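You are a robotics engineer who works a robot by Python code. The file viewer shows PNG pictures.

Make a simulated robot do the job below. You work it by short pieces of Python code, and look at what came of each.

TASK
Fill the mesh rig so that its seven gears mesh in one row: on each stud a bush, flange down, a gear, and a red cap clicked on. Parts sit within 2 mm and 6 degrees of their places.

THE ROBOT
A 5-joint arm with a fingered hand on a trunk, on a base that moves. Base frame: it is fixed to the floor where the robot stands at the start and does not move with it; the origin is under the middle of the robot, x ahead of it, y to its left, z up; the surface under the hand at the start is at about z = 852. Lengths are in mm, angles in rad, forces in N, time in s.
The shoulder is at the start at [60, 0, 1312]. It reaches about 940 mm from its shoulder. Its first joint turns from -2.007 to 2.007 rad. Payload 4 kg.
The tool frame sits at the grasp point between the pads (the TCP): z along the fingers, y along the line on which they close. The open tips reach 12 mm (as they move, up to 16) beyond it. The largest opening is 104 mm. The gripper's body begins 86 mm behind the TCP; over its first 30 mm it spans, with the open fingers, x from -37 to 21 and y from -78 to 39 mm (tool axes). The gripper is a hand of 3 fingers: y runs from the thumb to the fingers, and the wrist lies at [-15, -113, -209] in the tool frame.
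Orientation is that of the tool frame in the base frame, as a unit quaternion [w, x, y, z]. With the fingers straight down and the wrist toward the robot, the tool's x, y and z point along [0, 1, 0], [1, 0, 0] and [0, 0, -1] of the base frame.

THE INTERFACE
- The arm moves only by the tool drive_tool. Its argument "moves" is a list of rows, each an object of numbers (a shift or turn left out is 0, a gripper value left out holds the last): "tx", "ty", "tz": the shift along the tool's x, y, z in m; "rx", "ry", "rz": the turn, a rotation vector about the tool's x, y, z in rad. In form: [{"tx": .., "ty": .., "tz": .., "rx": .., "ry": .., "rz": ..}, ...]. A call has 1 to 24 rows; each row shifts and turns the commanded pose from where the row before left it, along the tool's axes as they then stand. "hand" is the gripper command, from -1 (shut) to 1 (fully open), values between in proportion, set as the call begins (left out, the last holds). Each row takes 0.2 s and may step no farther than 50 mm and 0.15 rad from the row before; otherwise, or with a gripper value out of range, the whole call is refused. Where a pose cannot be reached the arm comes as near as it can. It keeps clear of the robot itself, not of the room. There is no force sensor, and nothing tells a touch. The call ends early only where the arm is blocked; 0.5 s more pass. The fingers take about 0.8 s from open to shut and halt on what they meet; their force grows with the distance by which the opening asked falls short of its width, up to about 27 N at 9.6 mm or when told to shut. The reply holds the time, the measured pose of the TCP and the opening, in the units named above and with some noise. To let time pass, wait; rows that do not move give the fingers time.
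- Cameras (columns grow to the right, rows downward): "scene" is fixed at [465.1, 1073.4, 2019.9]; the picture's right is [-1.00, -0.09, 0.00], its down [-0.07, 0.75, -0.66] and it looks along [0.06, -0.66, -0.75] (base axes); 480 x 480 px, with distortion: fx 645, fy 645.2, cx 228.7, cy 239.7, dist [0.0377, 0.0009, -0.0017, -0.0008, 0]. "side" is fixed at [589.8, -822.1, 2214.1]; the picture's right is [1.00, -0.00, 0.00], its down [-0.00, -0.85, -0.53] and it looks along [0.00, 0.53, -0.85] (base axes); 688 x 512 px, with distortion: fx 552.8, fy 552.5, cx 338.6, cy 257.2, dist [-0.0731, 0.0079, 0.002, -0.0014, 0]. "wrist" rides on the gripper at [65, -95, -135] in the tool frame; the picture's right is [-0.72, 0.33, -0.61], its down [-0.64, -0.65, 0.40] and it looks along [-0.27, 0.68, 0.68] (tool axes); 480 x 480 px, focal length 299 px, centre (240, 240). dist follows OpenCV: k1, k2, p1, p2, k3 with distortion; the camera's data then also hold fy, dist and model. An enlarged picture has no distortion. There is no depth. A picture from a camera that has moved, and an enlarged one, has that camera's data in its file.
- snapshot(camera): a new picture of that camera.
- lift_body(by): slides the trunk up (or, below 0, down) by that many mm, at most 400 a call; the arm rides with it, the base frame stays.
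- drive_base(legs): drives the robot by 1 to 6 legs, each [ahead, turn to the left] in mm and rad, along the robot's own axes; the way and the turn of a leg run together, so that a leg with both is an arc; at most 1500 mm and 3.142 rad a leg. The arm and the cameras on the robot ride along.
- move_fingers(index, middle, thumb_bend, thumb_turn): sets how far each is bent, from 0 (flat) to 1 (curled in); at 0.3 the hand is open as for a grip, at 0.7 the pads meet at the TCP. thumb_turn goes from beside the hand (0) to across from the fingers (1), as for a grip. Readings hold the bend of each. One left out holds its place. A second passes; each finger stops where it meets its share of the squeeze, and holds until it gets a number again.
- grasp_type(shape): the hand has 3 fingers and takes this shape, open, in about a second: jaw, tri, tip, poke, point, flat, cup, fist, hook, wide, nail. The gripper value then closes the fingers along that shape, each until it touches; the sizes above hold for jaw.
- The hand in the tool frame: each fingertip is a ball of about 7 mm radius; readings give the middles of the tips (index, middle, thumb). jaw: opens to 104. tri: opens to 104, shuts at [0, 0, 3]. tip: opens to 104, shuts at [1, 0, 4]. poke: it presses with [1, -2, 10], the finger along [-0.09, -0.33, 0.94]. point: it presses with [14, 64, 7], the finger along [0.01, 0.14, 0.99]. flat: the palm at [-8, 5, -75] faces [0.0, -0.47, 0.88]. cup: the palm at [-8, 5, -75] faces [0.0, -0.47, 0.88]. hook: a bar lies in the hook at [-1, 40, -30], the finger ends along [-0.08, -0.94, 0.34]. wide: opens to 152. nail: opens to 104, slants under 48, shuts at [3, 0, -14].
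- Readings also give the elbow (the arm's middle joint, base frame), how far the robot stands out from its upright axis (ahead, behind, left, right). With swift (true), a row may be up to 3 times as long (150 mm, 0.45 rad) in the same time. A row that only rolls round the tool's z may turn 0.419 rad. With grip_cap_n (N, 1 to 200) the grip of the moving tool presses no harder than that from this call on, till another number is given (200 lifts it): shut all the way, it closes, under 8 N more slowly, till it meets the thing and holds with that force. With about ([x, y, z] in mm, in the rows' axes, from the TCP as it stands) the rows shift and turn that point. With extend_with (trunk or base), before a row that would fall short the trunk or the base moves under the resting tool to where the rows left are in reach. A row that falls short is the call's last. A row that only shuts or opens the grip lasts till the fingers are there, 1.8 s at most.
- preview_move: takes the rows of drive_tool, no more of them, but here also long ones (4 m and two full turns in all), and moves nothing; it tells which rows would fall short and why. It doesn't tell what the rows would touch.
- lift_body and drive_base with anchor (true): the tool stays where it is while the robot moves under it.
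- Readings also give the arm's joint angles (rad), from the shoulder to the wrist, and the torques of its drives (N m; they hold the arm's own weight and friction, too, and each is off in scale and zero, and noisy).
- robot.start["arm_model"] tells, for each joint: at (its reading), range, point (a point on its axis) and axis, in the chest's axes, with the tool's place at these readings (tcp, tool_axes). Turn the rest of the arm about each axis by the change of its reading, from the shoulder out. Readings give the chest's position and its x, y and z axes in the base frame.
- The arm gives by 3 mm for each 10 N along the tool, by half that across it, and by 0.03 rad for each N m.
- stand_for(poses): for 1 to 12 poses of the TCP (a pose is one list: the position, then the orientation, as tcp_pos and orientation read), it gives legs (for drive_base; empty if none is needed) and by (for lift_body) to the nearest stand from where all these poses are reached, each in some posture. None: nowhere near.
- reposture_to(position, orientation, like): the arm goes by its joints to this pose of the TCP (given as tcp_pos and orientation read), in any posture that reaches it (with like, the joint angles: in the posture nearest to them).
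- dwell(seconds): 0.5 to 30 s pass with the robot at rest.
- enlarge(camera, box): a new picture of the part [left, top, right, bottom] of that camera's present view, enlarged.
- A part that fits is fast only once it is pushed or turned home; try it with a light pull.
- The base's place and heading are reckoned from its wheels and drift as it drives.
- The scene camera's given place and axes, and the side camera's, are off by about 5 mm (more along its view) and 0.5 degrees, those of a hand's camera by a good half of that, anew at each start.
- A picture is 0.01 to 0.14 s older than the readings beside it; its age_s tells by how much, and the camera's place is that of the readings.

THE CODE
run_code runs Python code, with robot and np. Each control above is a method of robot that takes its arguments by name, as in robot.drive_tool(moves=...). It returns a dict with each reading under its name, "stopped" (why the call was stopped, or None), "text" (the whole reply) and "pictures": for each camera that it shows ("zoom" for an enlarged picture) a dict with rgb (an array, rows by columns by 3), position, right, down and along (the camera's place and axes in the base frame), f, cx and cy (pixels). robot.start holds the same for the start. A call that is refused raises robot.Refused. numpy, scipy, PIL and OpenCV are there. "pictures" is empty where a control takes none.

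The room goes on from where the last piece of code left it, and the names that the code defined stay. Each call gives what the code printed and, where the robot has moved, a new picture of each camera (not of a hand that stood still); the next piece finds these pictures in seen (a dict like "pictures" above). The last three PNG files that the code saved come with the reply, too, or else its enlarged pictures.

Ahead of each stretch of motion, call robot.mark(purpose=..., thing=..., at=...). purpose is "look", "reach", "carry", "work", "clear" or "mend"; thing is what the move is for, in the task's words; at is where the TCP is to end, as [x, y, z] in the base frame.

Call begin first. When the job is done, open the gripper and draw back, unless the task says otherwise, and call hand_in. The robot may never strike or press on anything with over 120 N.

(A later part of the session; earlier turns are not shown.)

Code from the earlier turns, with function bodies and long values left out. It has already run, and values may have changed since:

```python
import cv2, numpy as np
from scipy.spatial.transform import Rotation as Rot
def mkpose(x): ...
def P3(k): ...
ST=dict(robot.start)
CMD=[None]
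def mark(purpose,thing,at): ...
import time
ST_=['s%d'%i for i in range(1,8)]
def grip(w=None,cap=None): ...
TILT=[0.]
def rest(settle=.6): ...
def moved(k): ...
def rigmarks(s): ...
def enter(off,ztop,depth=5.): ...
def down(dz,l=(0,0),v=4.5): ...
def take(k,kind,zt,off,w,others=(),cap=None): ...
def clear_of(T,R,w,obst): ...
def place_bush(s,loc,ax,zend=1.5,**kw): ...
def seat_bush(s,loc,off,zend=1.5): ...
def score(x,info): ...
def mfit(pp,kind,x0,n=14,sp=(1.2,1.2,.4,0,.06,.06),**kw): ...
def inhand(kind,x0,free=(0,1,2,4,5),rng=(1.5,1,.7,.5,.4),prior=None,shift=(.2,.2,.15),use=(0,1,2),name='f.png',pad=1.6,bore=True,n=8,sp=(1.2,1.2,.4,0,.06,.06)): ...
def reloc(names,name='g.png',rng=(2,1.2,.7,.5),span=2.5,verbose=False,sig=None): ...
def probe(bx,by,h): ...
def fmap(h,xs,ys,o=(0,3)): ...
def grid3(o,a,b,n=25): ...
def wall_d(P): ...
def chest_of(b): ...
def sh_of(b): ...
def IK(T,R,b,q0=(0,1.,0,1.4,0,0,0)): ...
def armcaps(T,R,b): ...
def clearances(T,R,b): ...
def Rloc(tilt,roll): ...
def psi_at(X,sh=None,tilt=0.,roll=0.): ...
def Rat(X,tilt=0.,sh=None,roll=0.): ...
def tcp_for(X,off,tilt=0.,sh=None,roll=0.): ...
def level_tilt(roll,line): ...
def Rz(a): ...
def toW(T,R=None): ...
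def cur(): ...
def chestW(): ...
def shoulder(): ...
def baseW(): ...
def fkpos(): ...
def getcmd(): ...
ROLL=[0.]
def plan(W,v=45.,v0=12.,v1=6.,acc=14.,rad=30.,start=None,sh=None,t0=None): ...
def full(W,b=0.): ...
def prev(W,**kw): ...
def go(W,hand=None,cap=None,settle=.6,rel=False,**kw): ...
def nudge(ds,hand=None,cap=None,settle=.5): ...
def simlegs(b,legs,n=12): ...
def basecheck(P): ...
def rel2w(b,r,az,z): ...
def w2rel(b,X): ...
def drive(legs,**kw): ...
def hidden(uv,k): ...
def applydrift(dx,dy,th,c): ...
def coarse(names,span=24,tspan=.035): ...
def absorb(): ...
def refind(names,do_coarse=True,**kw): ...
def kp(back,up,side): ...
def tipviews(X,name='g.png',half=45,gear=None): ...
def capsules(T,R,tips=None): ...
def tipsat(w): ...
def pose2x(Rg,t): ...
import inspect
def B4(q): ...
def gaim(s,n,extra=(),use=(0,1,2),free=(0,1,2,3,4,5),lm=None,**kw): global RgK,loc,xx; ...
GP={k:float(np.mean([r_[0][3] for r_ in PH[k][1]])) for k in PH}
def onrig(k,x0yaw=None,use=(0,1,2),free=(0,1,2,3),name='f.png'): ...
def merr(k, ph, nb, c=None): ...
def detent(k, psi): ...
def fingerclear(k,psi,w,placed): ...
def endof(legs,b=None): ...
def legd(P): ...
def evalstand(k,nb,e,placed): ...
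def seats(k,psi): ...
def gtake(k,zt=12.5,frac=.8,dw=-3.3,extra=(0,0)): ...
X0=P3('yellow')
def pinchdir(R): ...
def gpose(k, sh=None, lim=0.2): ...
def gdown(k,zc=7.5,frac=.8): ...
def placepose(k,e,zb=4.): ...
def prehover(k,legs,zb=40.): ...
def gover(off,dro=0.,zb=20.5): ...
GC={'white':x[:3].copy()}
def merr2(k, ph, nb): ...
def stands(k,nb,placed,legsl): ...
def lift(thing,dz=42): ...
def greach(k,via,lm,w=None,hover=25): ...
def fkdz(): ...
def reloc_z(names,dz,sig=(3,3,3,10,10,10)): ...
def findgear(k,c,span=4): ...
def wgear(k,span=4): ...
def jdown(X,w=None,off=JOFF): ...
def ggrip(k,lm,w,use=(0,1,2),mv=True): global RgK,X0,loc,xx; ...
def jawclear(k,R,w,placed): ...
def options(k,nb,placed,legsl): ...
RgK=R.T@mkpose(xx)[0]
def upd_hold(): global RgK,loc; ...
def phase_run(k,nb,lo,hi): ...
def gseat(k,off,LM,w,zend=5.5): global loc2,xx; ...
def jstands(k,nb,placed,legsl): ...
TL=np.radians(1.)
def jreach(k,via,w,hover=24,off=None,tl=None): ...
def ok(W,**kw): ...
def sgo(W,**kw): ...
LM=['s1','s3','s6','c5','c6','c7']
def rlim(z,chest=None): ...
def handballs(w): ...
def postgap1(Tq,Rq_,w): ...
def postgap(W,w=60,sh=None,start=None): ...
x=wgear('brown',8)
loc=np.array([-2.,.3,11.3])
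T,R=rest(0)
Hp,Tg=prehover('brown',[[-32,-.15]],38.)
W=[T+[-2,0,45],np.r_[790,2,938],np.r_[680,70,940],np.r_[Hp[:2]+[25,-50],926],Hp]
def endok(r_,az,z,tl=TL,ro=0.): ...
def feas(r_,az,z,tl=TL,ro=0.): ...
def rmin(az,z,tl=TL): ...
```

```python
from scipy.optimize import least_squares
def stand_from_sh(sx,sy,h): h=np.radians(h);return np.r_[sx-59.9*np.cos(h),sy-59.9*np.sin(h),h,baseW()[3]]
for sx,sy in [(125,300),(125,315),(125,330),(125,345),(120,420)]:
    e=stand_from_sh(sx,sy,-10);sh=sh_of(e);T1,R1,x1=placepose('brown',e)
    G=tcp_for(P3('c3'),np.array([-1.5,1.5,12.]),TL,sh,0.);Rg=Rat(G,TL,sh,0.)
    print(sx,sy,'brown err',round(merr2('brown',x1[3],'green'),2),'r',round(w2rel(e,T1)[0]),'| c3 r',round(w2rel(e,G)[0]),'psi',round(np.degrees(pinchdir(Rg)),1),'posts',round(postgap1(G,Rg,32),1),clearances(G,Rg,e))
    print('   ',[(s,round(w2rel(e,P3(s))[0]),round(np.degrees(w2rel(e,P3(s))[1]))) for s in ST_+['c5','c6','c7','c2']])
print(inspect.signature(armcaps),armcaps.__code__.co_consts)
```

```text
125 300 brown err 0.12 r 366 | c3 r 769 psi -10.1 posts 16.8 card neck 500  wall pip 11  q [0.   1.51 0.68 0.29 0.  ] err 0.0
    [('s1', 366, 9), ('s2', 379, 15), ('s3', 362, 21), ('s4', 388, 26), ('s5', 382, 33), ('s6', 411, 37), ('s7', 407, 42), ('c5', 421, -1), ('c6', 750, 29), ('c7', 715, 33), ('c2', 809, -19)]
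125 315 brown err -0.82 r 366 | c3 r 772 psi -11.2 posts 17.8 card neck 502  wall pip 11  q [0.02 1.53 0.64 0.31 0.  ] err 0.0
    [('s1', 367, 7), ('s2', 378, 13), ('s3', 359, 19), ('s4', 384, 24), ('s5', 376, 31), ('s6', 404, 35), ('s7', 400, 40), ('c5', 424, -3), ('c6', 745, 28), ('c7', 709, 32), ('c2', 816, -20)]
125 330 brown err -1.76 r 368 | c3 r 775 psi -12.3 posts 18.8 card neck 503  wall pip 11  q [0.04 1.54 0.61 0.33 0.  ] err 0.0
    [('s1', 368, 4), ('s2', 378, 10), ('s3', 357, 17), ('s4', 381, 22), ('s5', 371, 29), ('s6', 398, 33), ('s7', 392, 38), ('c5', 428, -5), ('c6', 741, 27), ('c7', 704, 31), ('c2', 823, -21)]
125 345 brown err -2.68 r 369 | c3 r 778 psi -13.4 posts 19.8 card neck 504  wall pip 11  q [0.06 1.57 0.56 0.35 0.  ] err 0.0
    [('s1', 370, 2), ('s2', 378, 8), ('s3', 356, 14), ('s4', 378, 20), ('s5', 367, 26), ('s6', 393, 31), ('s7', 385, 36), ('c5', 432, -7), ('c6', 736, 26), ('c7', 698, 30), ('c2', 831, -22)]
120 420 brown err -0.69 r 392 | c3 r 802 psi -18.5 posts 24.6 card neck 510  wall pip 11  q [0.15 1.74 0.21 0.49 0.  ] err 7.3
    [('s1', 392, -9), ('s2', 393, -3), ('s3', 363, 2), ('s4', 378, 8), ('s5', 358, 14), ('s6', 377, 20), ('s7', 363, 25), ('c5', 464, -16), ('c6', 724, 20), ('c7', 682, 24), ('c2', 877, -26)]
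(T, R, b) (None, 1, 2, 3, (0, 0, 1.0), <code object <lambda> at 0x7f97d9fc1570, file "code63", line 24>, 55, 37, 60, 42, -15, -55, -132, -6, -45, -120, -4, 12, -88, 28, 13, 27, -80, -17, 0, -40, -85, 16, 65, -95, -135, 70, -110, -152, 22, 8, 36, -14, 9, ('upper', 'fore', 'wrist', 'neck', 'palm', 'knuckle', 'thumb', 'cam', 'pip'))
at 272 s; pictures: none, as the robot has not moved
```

```python
def solve2(target,pattern,x0):
    f=lambda x:np.r_[(endof(pattern(x))[0]-target)[:2],300*(endof(pattern(x))[0]-target)[2]]
    s=least_squares(f,x0);return [[float(a),float(b_)] for a,b_ in pattern(s.x)],np.abs(s.fun).max()
tg=stand_from_sh(123,302,-30)
legs,res=solve2(tg,lambda x:[[x[0],0],[x[1],x[2]]],[-60,-60,.5]);print(legs,res,basecheck(endof(legs)[1]))
T,R=rest(0)
Hp,Tg=prehover('brown',legs,38.)
W=[T+[-2,0,45],np.r_[790,0,938],np.r_[640,-2,938],np.r_[Hp[:2]+[40,0],925],Hp]
print(Hp,postgap(W,40))
mark('carry','brown gear',Tg-[0,0,34])
sgo(W,v0=8,rad=55)
T,R=rest(0)
xx,loc2,ax,pp=inhand(23,pose2x(R@RgK,T+R@loc),free=(0,1,2,3,4,5),use=(0,1),sp=(2,2,.8,.04,.03,.03),n=16)
print('pred yaw',np.degrees(pose2x(R@RgK,T+R@loc)[3:]))
```

```text
[[-108.52806345028738, 0.0], [-13.70795664172866, 0.5118868241227753]] 3.410605131648481e-13 [ 68.  85. 628.]
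[484.21  -8.22 918.08] [25, 43, 76, 160, 245]
12 rows: every row is in reach
12 rows; cmd [484.21  -8.22 918.08] read-cmd [ 1.32 -0.37  0.72] fk-cmd [ 2.36 -0.4   1.01] w 40.9 t 274.5
world [482.6   -8.93 906.42] ang [-23.71  -1.1   -0.72] loc [-1.46 -1.18 11.64] axis(tool) [ 0.54 -0.2 ] [232, 217] 0.145 [ 0.06  0.    0.06 -0.  ] scores [174, 174, 174, 174]
pred yaw [-23.89  -0.17  -1.08]
at 274 s; pictures: scene, wrist, side, f.png
```

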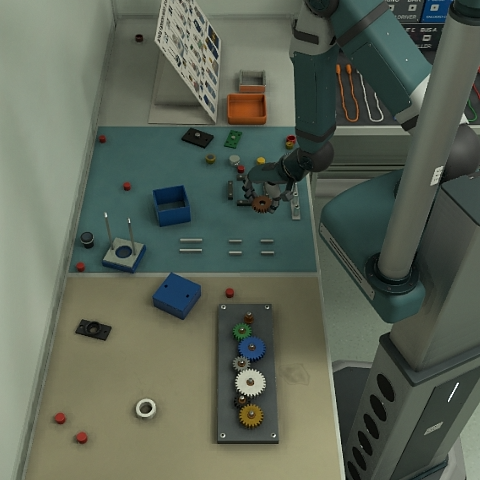

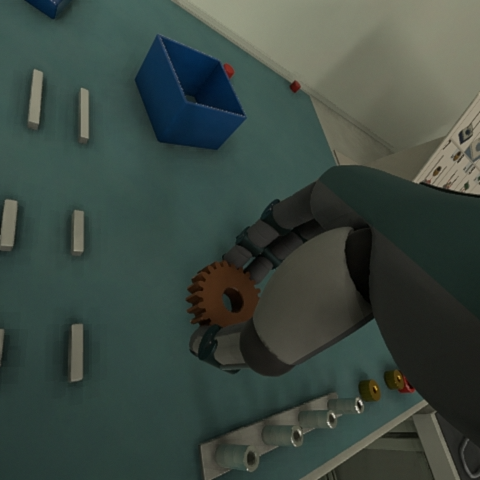

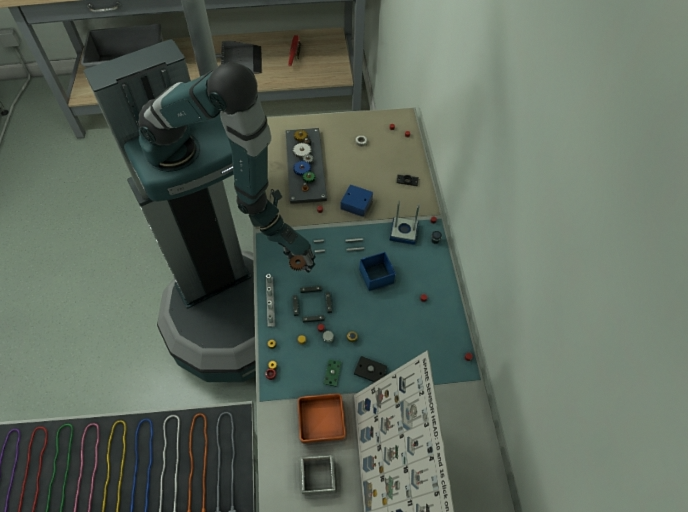

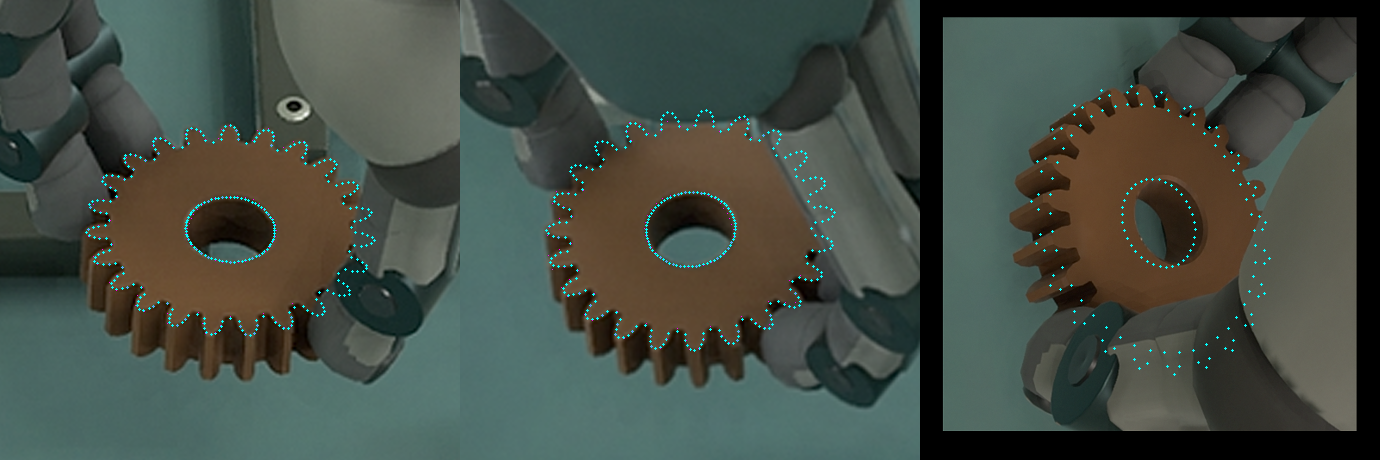

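```python
T,R=rest(0);RgK=R.T@mkpose(xx)[0];loc=np.array([-3.,.3,11.5])
x=onrig('green',use=(0,1),name='a.png');GP['green']=x[3];GC['green']=x[:3].copy()
best=min((abs(merr2('brown',placepose('brown',stand_from_sh(123,sy,-30))[2][3],'green')),sy) for sy in range(280,330));print(best)
legs,res=solve2(stand_from_sh(123,best[1],-30),lambda x:[[x[0],0],[x[1],x[2]]],[-100,-15,.5]);print(legs)
drive(legs)
LM=['s2','s3','s6','c5','c6','c7']
refind(LM)
xx,loc2,off,pp=gaim('s1',23,lm=LM);upd_hold()
options('brown','green',['green','blue'],[[]])
```

```text
world [502.6  332.48 872.23] ang [51.22  0.    0.  ] loc [ 296.69 -169.28   42.9 ] axis(tool) [0. 1.] [245, 240] 0.165 [0.08 0.   0.08 0.01] scores [193, 193, 193, 193]
green on s2 [-0.32 -0.48  3.44] [51.22  0.    0.  ]
(np.float64(0.008664572802444705), 306)
[[-120.05032538068933, 0.0], [-5.351294347417612, 0.5118868241227762]]
stopped None t 277.3 base [  66.34  340.17   -0.52 1263.4 ] wanted [ 71.13 335.95  -0.52] odo [71.5, 341.2, -0.51] cmd [488.88 307.65 918.85] cmd-rode [2.57 1.52 0.6 ] fk-cmd [ 0.19 -0.74  1.04]
coarse [ 1.43  0.    0.   -0.01] 2
s2 [ 0.2 -0.4]; s3 [ 0.5 -0.2]
true-cmd [-0.03  0.32  0.05] [-0.03 -0.12 -0.36] fk-cmd [ 0.18 -0.74  1.04]
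drift [-7.35 -0.12] -0.95 base [  66.43  342.11   -0.52 1263.4 ]
s2 [-0.  0.]; s3 [0.1 0.1]
true-cmd [-0.01 -0.04  0.04] [-0.   -0.02 -0.03] fk-cmd [ 0.19 -0.74  1.04]
s2 [-0.  0.]; s3 [0.1 0.1]
true-cmd [-0.01 -0.04  0.04] [-0.   -0.02 -0.03] fk-cmd [ 0.19 -0.74  1.04]
world [490.22 304.45 906.93] ang [ 5.7  -0.32 -1.57] loc [-3.4   1.37 11.99] axis(tool) [ 0.2  -0.64] [249, 254, 117] 0.191 [ 0.08  0.02 -0.11  0.13  0.02 -0.11] scores [204, 195, 195, 195]
OFF [-0.99 10.91 38.14] yaw/tilt [ 5.7  -0.32 -1.57] pred [-2.04 11.37 38.61] [ 5.91 -0.63 -1.11]
[] [ 66. 342.] h -30 r 372 az 28 pinch -4.7 err -0.44 clr 12.1 [ 66. 208. 665.]
at 277 s; pictures: scene, wrist, side, a.png, g.png, f.png
```

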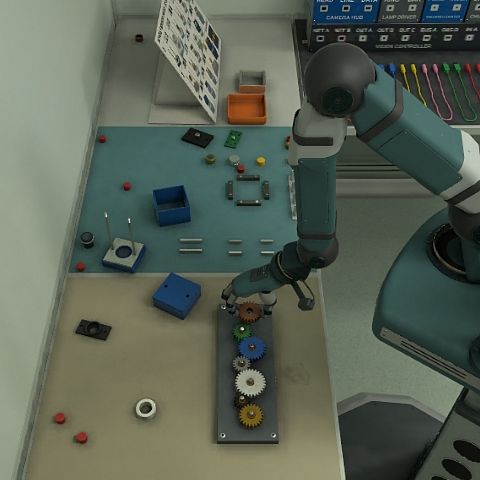

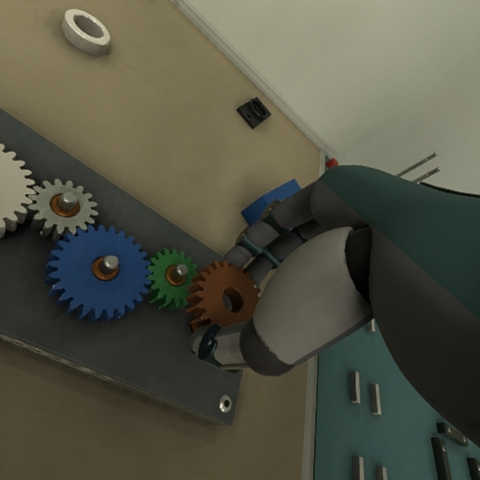

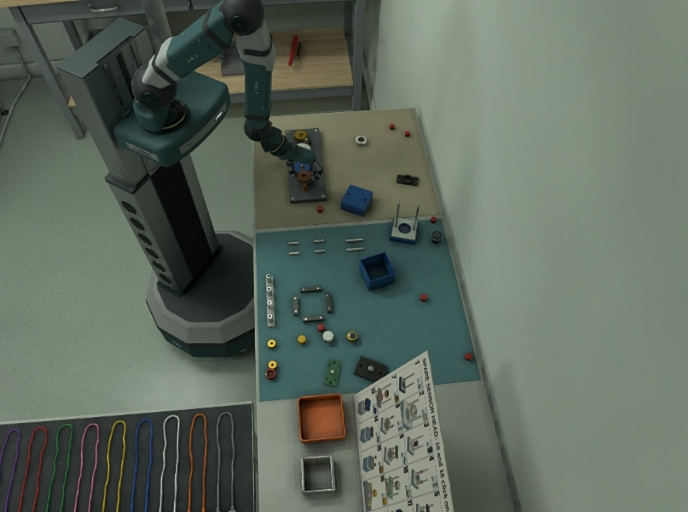

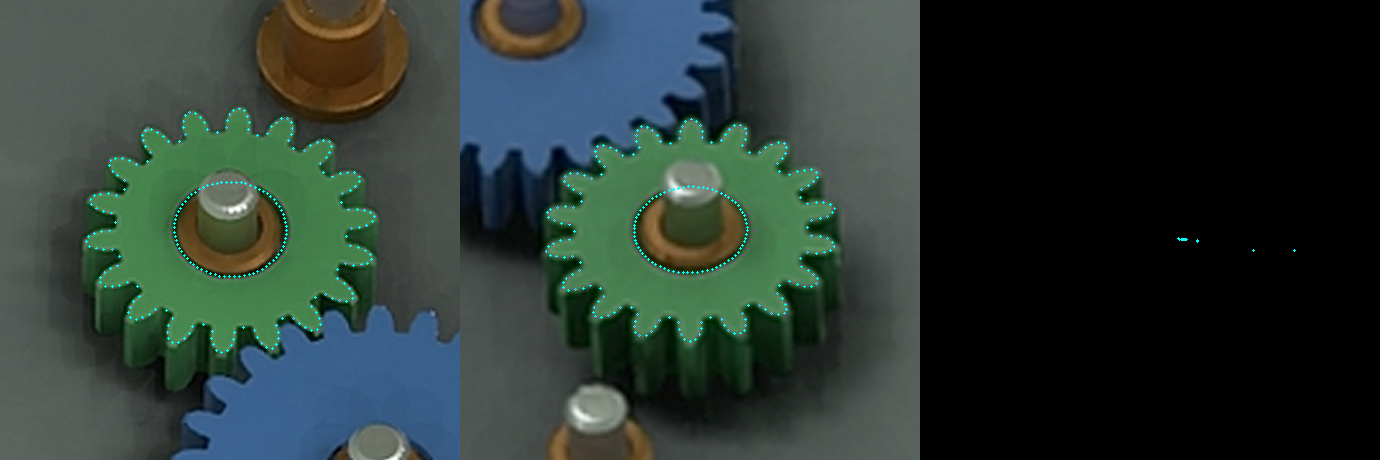

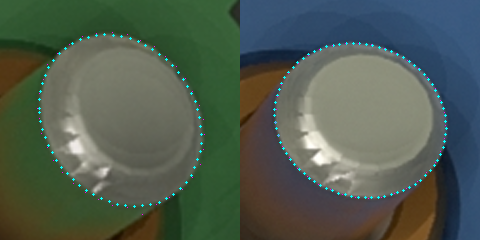

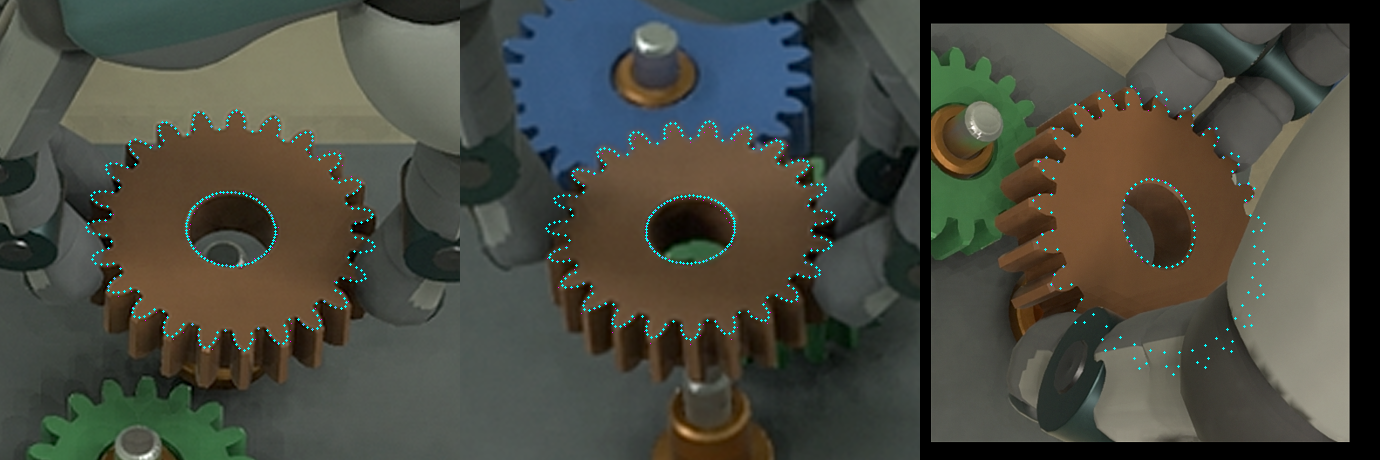

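```python
LM=['s2','s3']
gover(off,np.radians(-1.2))
xx,loc2,off,pp=gaim('s1',23,lm=LM);upd_hold()
print('err',merr2('brown',xx[3],'green'))
if np.hypot(*off[:2])<2.5 and off[2]>18 and abs(merr2('brown',xx[3],'green'))<.7:
    gseat('brown',off,LM,53,5.5)
    print('mesh',merr2('brown',GP['brown'],'green'))
```

```text
5 rows; cmd [489.84 297.06 901.21] fk-cmd [-0.13 -0.56  1.03] w 40.9 torq [-0.39, -14.65, 1.05, -0.91] t 278.7
s2 [-0.3  0.1]; s3 [-0.4  0. ]
true-cmd [ 0.18 -0.03  0.16] [-0.02  0.01  0.04] fk-cmd [-0.13 -0.56  1.03]
world [490.99 293.33 889.43] ang [ 5.64 -1.1  -1.29] loc [-3.48  0.99 12.01] axis(tool) [ 0.29 -0.35] [254, 257, 119] 0.188 [ 0.1   0.09  0.02  0.06  0.05 -0.04] scores [199, 199, 199, 199]
OFF [-0.22 -0.22 20.64] yaw/tilt [ 5.64 -1.1  -1.29] pred [ 0.16 -0.16 20.67] [ 5.13 -1.03 -1.59]
err 0.18283329462055192
6 rows; cmd [490.01 297.24 892.57] fk-cmd [-0.45 -1.64  0.79] w 40.8 torq [-0.41, -14.23, 0.98, -0.84] t 280.1
s2 [-0.4  0.7]; s3 [-0.5  0.6]
true-cmd [ 0.17 -0.59  0.29] [-0.02 -0.02  0.07] fk-cmd [-0.45 -1.64  0.79]
world [490.98 292.8  881.03] ang [ 5.28 -1.88 -0.8 ] loc [-3.63  0.82 11.89] axis(tool) [1.06 0.1 ] [261, 257, 117] 0.169 [ 0.02  0.08 -0.11  0.08  0.04 -0.06] scores [215, 215, 215, 215]
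OFF [-0.26 -0.76 12.26] yaw/tilt [ 5.28 -1.88 -0.8 ] pred [-0.07 -0.63 12.14] [ 5.65 -1.14 -1.29]
2 rows; cmd [490.01 297.24 885.81] fk-cmd [ 0.36 -1.53  1.06] w 40.8 torq [-1.38, -14.83, 1.36, -0.72] t 281.0
grip w 53.3 [0.49, 0.49, 0.49, 1.0] [[6.0, 33.3, 4.2], [-11.1, 33.5, 4.1], [-0.2, -34.4, 3.0]] t 282.0 None
s2 [-0.1  1. ]; s3 [-0.2  0.9]
true-cmd [-0.05 -0.86  0.13] [-0.   -0.04  0.08] fk-cmd [-0.38 -1.55  0.35]
world [490.9  293.19 872.43] ang [ 5.31 -0.28 -0.3 ] loc [-2.94  0.9  13.57] axis(tool) [-0.51  0.68] [290, 284, 153] 0.223 [ 0.06 -0.01 -0.02  0.12  0.   -0.09] scores [218, 218, 218, 218]
brown on s1 [-0.37 -0.4   3.67] [ 5.31 -0.28 -0.3 ]
mesh -0.002539867399734487
at 282 s; pictures: scene, wrist, side, g.png, f.png
```

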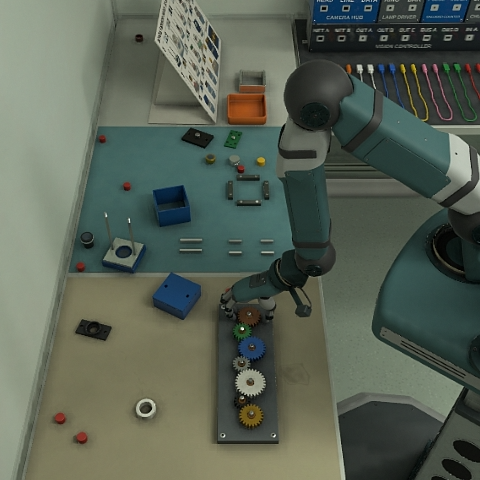

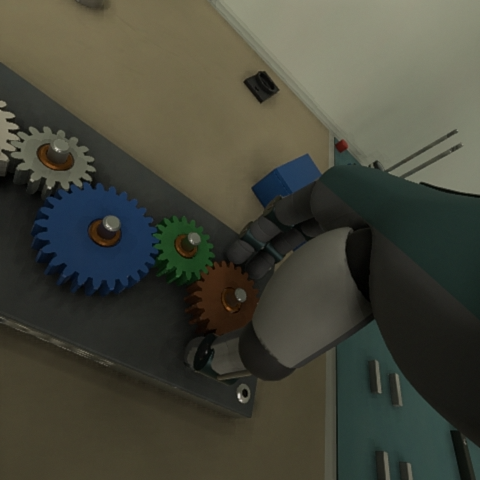

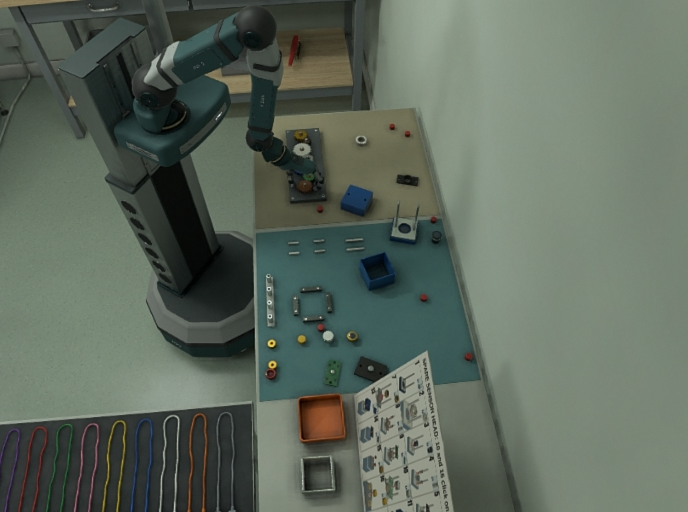

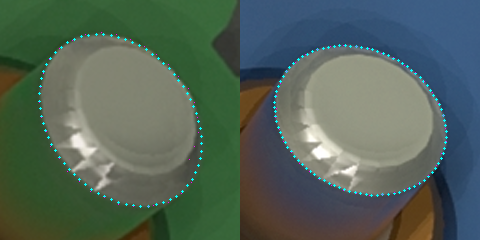

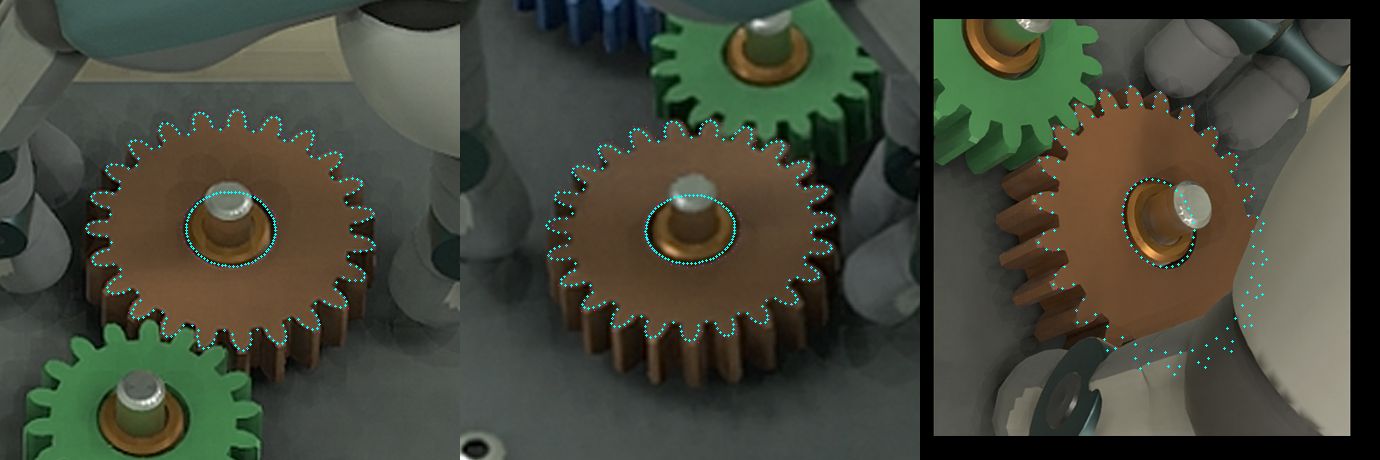

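```python
COFF=np.array([-1.6,1.6,13.2])
T,R=rest(0)
H=tcp_for(P3('c5'),COFF,TL,None,0.)+[0,0,20]
mark('clear','brown gear',T+[0,0,28]);sgo([T+[0,0,28]],v0=8,v1=14,settle=0.)
mark('reach','red cap',H-[0,0,20])
sgo([np.r_[T[:2]+.3*(H-T)[:2],920,TL,0],np.r_[H+[-4,7,20],TL,0],np.r_[H,TL,0]],hand=30,v0=14,rad=30)
reloc(['c5','s1','s2','c3'])
T,R=rest(0);print('cap in tool',R.T@(P3('c5')-T),ST['fingertips'],fkdz())
```

```text
2 rows: every row is in reach
2 rows; cmd [489.97 296.38 913.94] read-cmd [ 0.04 -1.79 -0.64] fk-cmd [-1.36 -2.17 -0.38] w 53.5 t 282.7
5 rows: every row is in reach
5 rows; cmd [537.37 221.93 885.37] read-cmd [-0.78 -1.13  1.43] fk-cmd [-0.62 -1.53  1.32] w 28.8 t 284.1
c5 [0.4 1.1]; s1 [0.4 1. ]; c3 [2.2 0.5]
true-cmd [-0.38 -0.95  0.01] [ 0.08 -0.1   0.  ] fk-cmd [-0.62 -1.53  1.32]
cap in tool [-0.47  1.47 33.23] [[6.4, 22.4, 3.7], [-11.7, 21.2, 5.1], [-0.2, -22.3, 3.2]] 1.3150159300192854
at 284 s; pictures: scene, wrist, side, g.png
```

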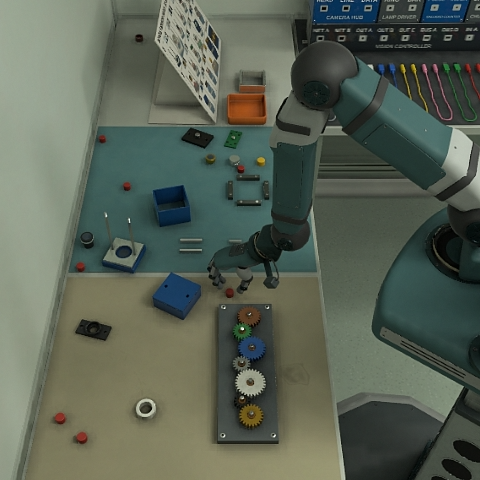

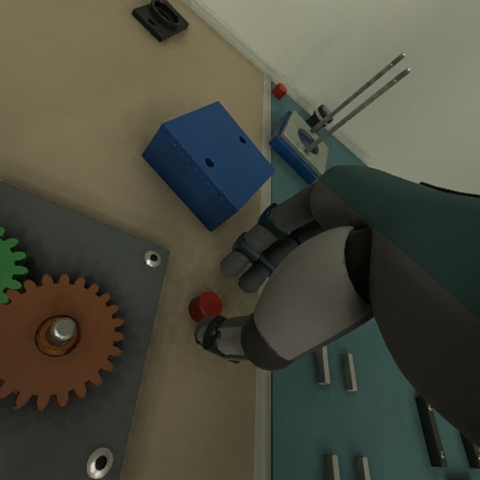

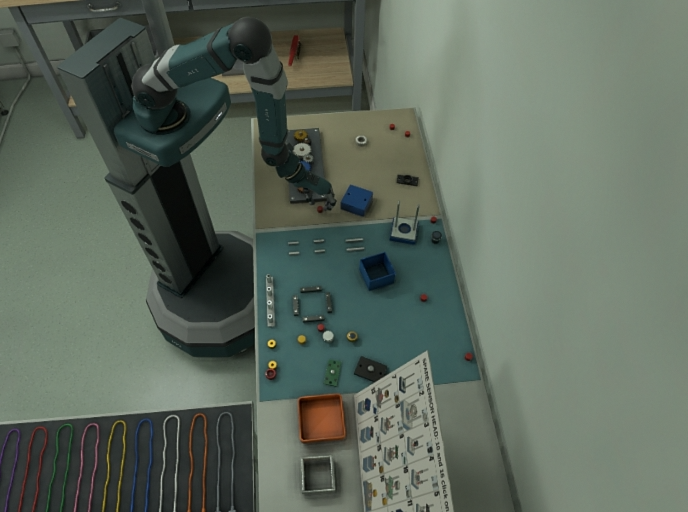

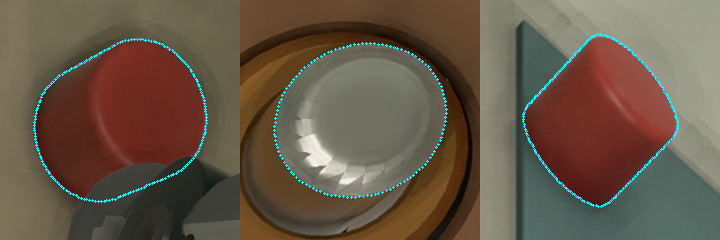

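```python
def cgrip(k,lm,w=10.,use=(0,1,2)):
    global xx,loc,X0,RgK
    X0=P3(k);moved(k)
    grip(w);time.sleep(.3)
    reloc(lm)
    xx,loc,ax,pp=inhand('cap',np.r_[X0,0,0,0],use=use)
    T,R=rest(0);RgK=R.T@mkpose(xx)[0];print('moved by',xx[:3]-X0,'tilt',np.degrees(xx[4:]))
G=jdown(P3('c5'),off=np.array([-1.2,1.6,13.2]))
reloc(['c5','s1','c3']);T,R=rest(0);e=R.T@(P3('c5')-T);print('cap in tool',e)
if -2.6<e[0]<.3 and abs(e[1]-1.6)<1.6:
    cgrip('c5',['s1','c3'])
```

```text
move [  0.36   0.63 -20.04]
5 rows; cmd [537.73 222.56 865.33] fk-cmd [-0.44 -1.49  0.82] w 29.5 torq [-0.17, -16.06, 0.07, -0.81] t 285.4
c5 [-0.2  0.7]; s1 [-0.3  0.7]; c3 [1.1 0.5]
true-cmd [ 0.21 -0.69 -0.06] [ 0.05 -0.04  0.03] fk-cmd [-0.44 -1.49  0.82]
cap in tool [-1.56  1.11 13.16]
grip w 12.7 [0.7, 0.66, 0.64, 1.0] [[5.6, 8.2, 3.2], [-11.1, 13.1, 4.0], [1.2, -13.7, 1.7]] t 286.7 None
s1 [-0.3  0.5]; c3 [1.  0.3]
true-cmd [ 0.26 -0.48 -0.1 ] [ 0.04 -0.02  0.03] fk-cmd [-0.54 -1.43  0.85]
world [539.24 218.77 852.12] ang [ 0.    1.4  -0.86] loc [-2.9   1.81 13.15] axis(tool) [-1.59  0.47] [61, 47, 32] 0.038 [-0.05 -0.11 -0.03 -0.   -0.06  0.  ] scores [99, 99, 99, 99]
moved by [ 0.4  -1.25 -0.02] tilt [ 1.4  -0.86]
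at 287 s; pictures: scene, wrist, side, g.png, f.png
```

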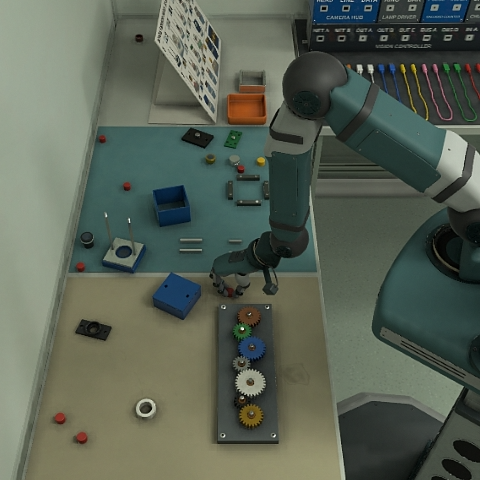

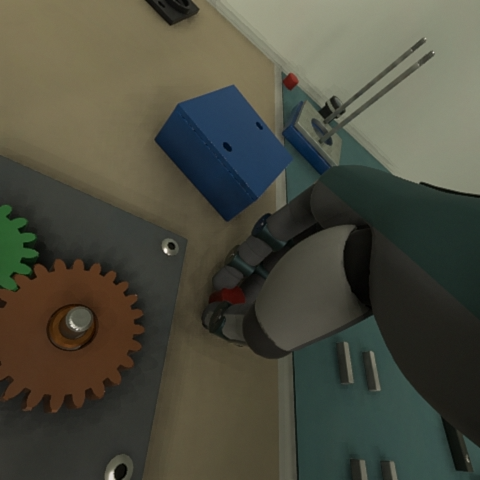

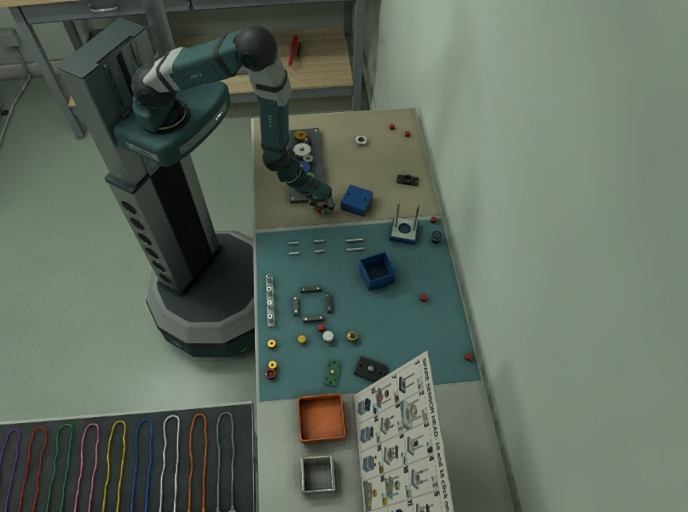

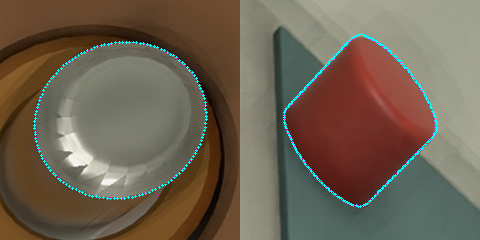

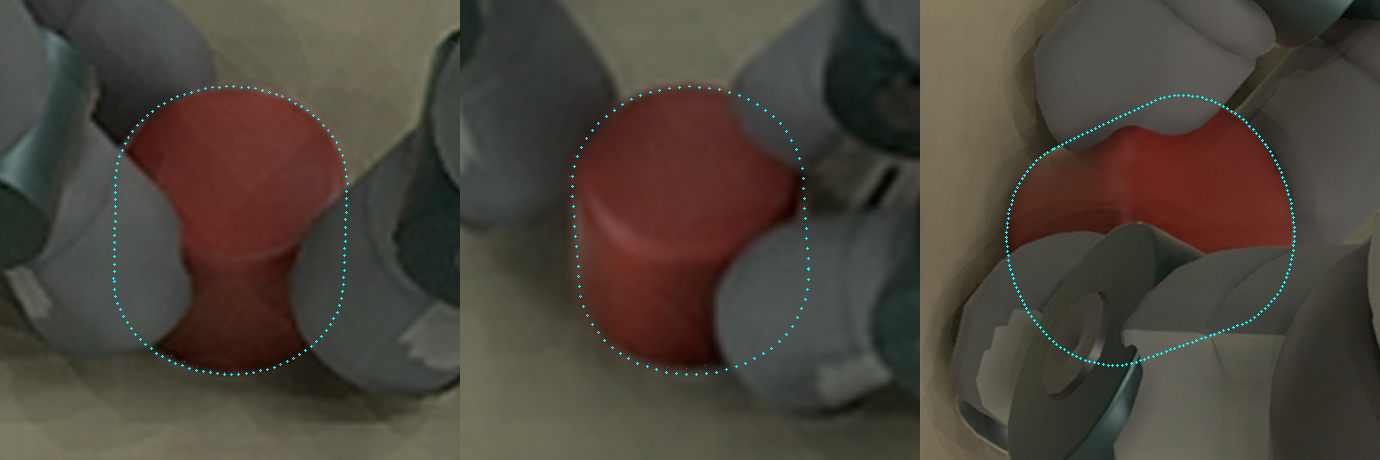

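```python
def ccarry(s,via,zb=31.,lift_=45):
    T,R=rest(0);Tg=tcp_for(P3(s)+[0,0,zb],loc,TILT[0],None,ROLL[0])
    last=np.array(via[-1][:2]) if len(via) else T[:2];u=(last-Tg[:2])/np.linalg.norm(last-Tg[:2])
    W=[T+[0,0,lift_]]+[np.array(v,float) for v in via]+[Tg+np.r_[10*u,14],Tg]
    mark('carry','red cap',Tg-[0,0,zb-17]);sgo(W,v0=8,rad=45)
def caim(s,lm,use=(0,1,2),**kw):
    global xx,loc2
    reloc(lm)
    T,R=rest(0);x0=pose2x(R@RgK,T+R@loc);x0[3]=0
    xx,loc2,ax,pp=inhand('cap',x0,use=use,**kw)
    off=xx[:3]-P3(s);print('OFF',off,'tilt',np.degrees(xx[4:]),'pred',x0[:3]-P3(s),np.degrees(x0[4:]),'fk dz',round(fkdz(),2))
    return off
ccarry('s4',[[535,270,928]],lift_=52)
LM=['s2','s3','s6','s7','c6','c7']
off=caim('s4',LM);upd_hold()
```

```text
9 rows: every row is in reach
9 rows; cmd [495.02 411.36 912.82] read-cmd [-0.51 -1.44 -1.32] fk-cmd [-1.19 -1.09 -0.43] w 12.0 t 289.2
s2 [ 1.2 -0.7]; s3 [ 1.4 -0.6]; s6 [1.7 0.3]; s7 [1.7 0.5]; c6 [ 2.4 -0.4]; c7 [ 2.5 -0.1]
true-cmd [-0.79  0.05 -0.95] [-0.06 -0.05 -0.12] fk-cmd [-1.19 -1.09 -0.43]
world [495.94 409.09 897.98] ang [ 0.    0.71 -0.36] loc [-2.63  0.9  13.91] axis(tool) [-0.67  0.56] [66, 44, 39] 0.075 [ 0.19  0.06  0.23 -0.05  0.02  0.04] scores [93, 92, 91, 91]
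OFF [-1.71  0.14 29.26] tilt [ 0.71 -0.36] pred [-0.79  0.07 30.03] [ 1.63 -0.24] fk dz -0.43
at 289 s; pictures: scene, wrist, side, g.png, f.png
```

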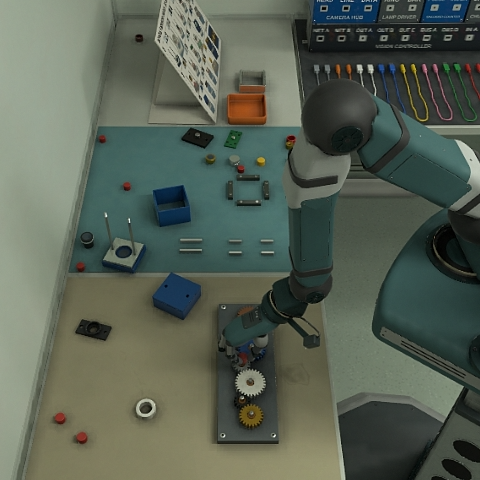

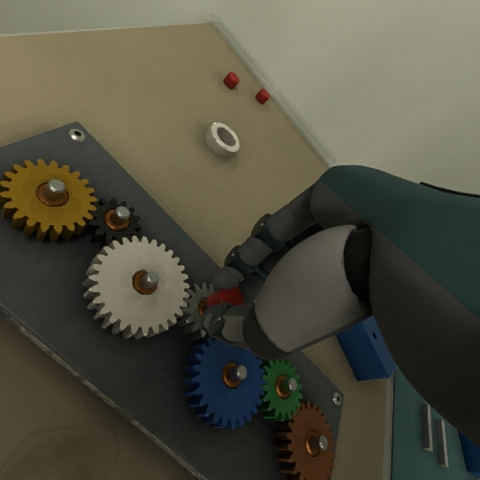

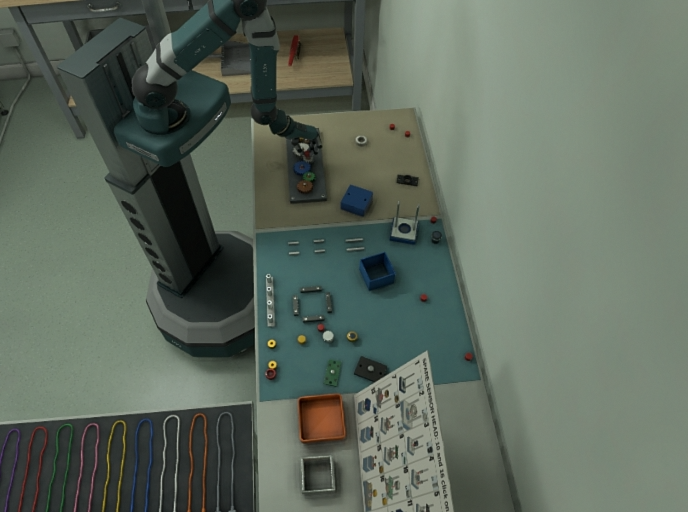

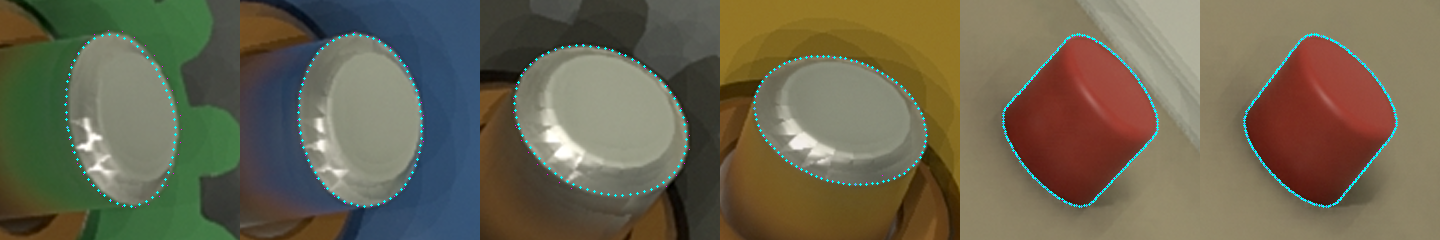

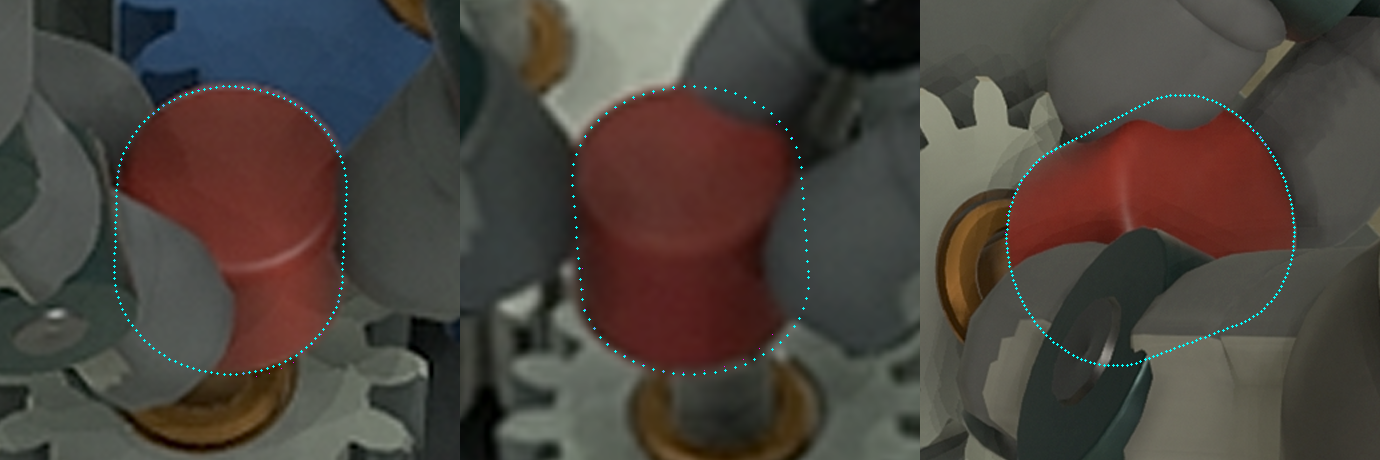

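```python
enter(off,26.,4.5)
off=caim('s4',LM)
```

```text
6 rows; cmd [496.74 411.23 905.06] fk-cmd [ 1.52 -1.31  2.82] w 11.6 torq [-0.91, -14.89, 0.82, -0.8] t 290.9
s2 [ 2.1 -1.1] BAD; s3 [-2.8  1.5]; s6 [-2.6 -0. ]; s7 [-2.2 -0.3]; c6 [3.9 0.9] BAD; c7 [-5.3 -1.5] BAD
true-cmd [ 1.48 -0.36  1.78] [-0.17 -0.14 -0.08] fk-cmd [ 1.52 -1.31  2.82]
world [499.69 408.47 892.9 ] ang [0.   1.38 0.37] loc [-2.62  0.64 13.96] axis(tool) [-1.57  1.23] [63, 45, 38] 0.058 [ 0.11  0.04  0.09  0.02  0.02 -0.01] scores [86, 86, 86, 86]
OFF [ 2.05 -0.51 24.2 ] tilt [1.38 0.37] pred [ 2.31 -0.46 24.25] [ 0.65 -0.48] fk dz 2.82
at 291 s; pictures: scene, wrist, side, g.png, f.png
```

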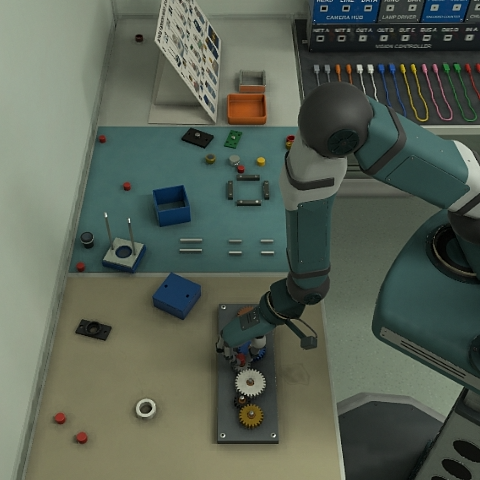

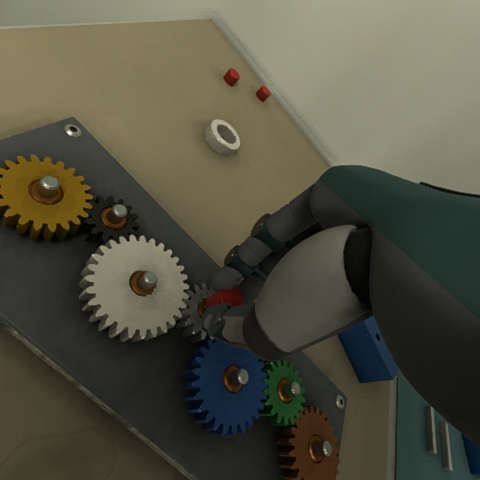

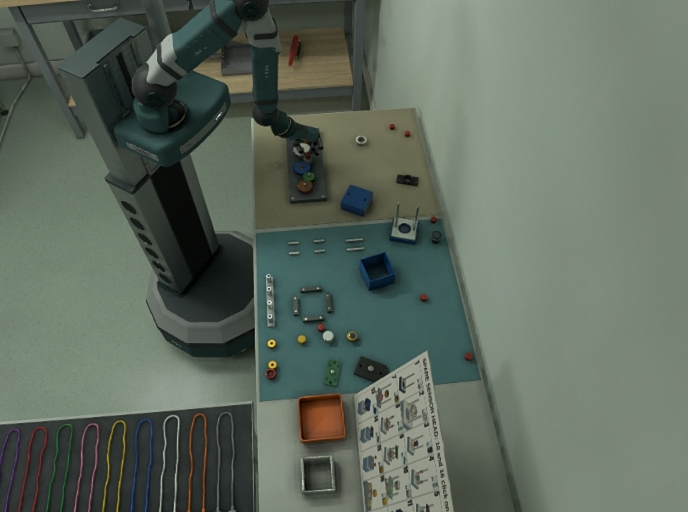

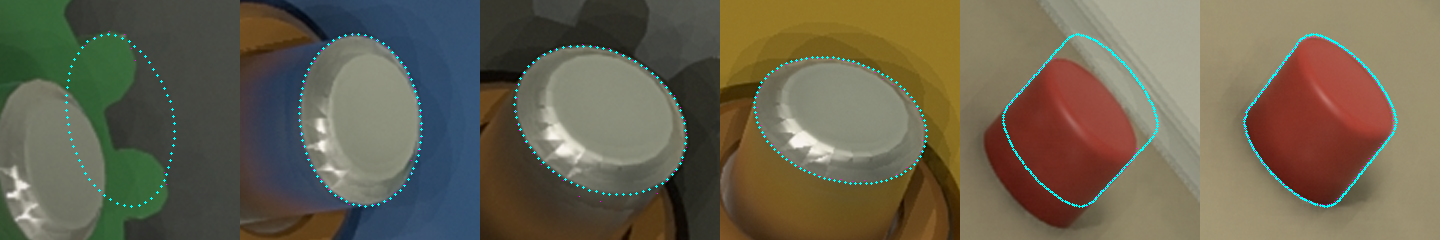

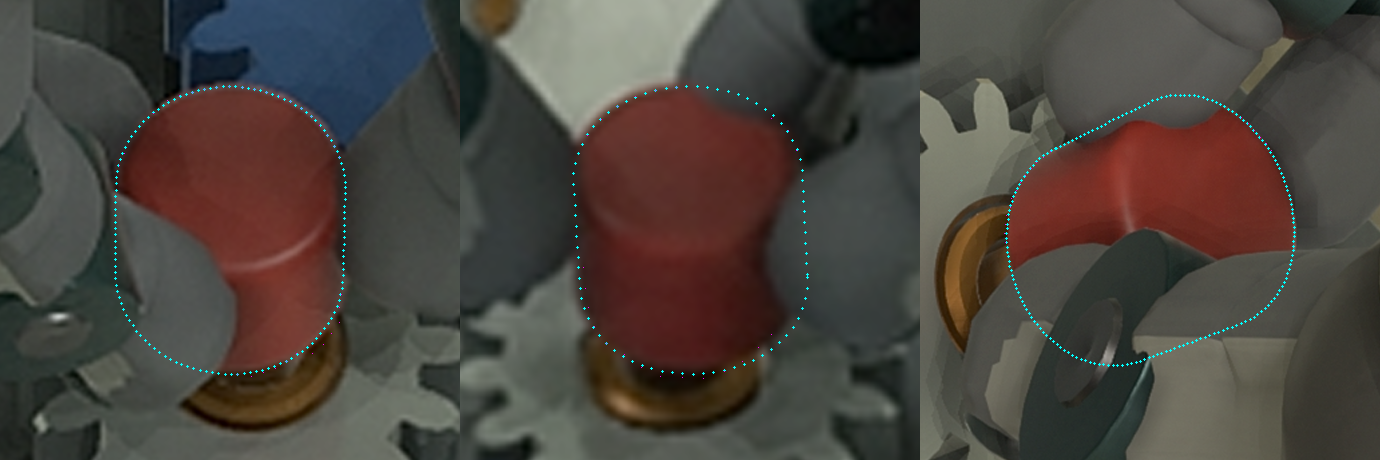

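```python
nudge([[-1.0,.3,-.3],[-.2,0,-1.3],[0,0,-1.4],[0,0,-1.2]])
off=caim('s4',['s3','s6','s7','c7']);print(ST['joint torques'])
```

```text
4 rows; cmd [495.54 411.53 900.86] fk-cmd [ 0.01 -1.71  1.26] w 11.6 torq [-0.98, -14.21, -0.06, -0.69] t 292.2
s3 [-1.8  0.8]; s6 [-1.7  0. ]; s7 [-1.5 -0.1]; c7 [-3.7 -1. ]
true-cmd [ 1.11 -0.24  0.93] [-0.07 -0.05 -0.07] fk-cmd [ 0.01 -1.71  1.26]
world [498.07 409.04 887.99] ang [0.   2.47 0.75] loc [-2.49  0.64 13.81] axis(tool) [-2.63  1.26] [65, 45, 38] 0.079 [ 0.12  0.01  0.13 -0.    0.    0.  ] scores [76, 75, 74, 74]
OFF [ 0.42  0.04 19.29] tilt [2.47 0.75] pred [ 0.72 -0.04 19.2 ] [ 0.71 -0.36] fk dz 1.26
[-0.98, -14.21, 1.04, -0.06, 0.04, -0.69, -0.22]
at 292 s; pictures: scene, wrist, side, g.png, f.png
```

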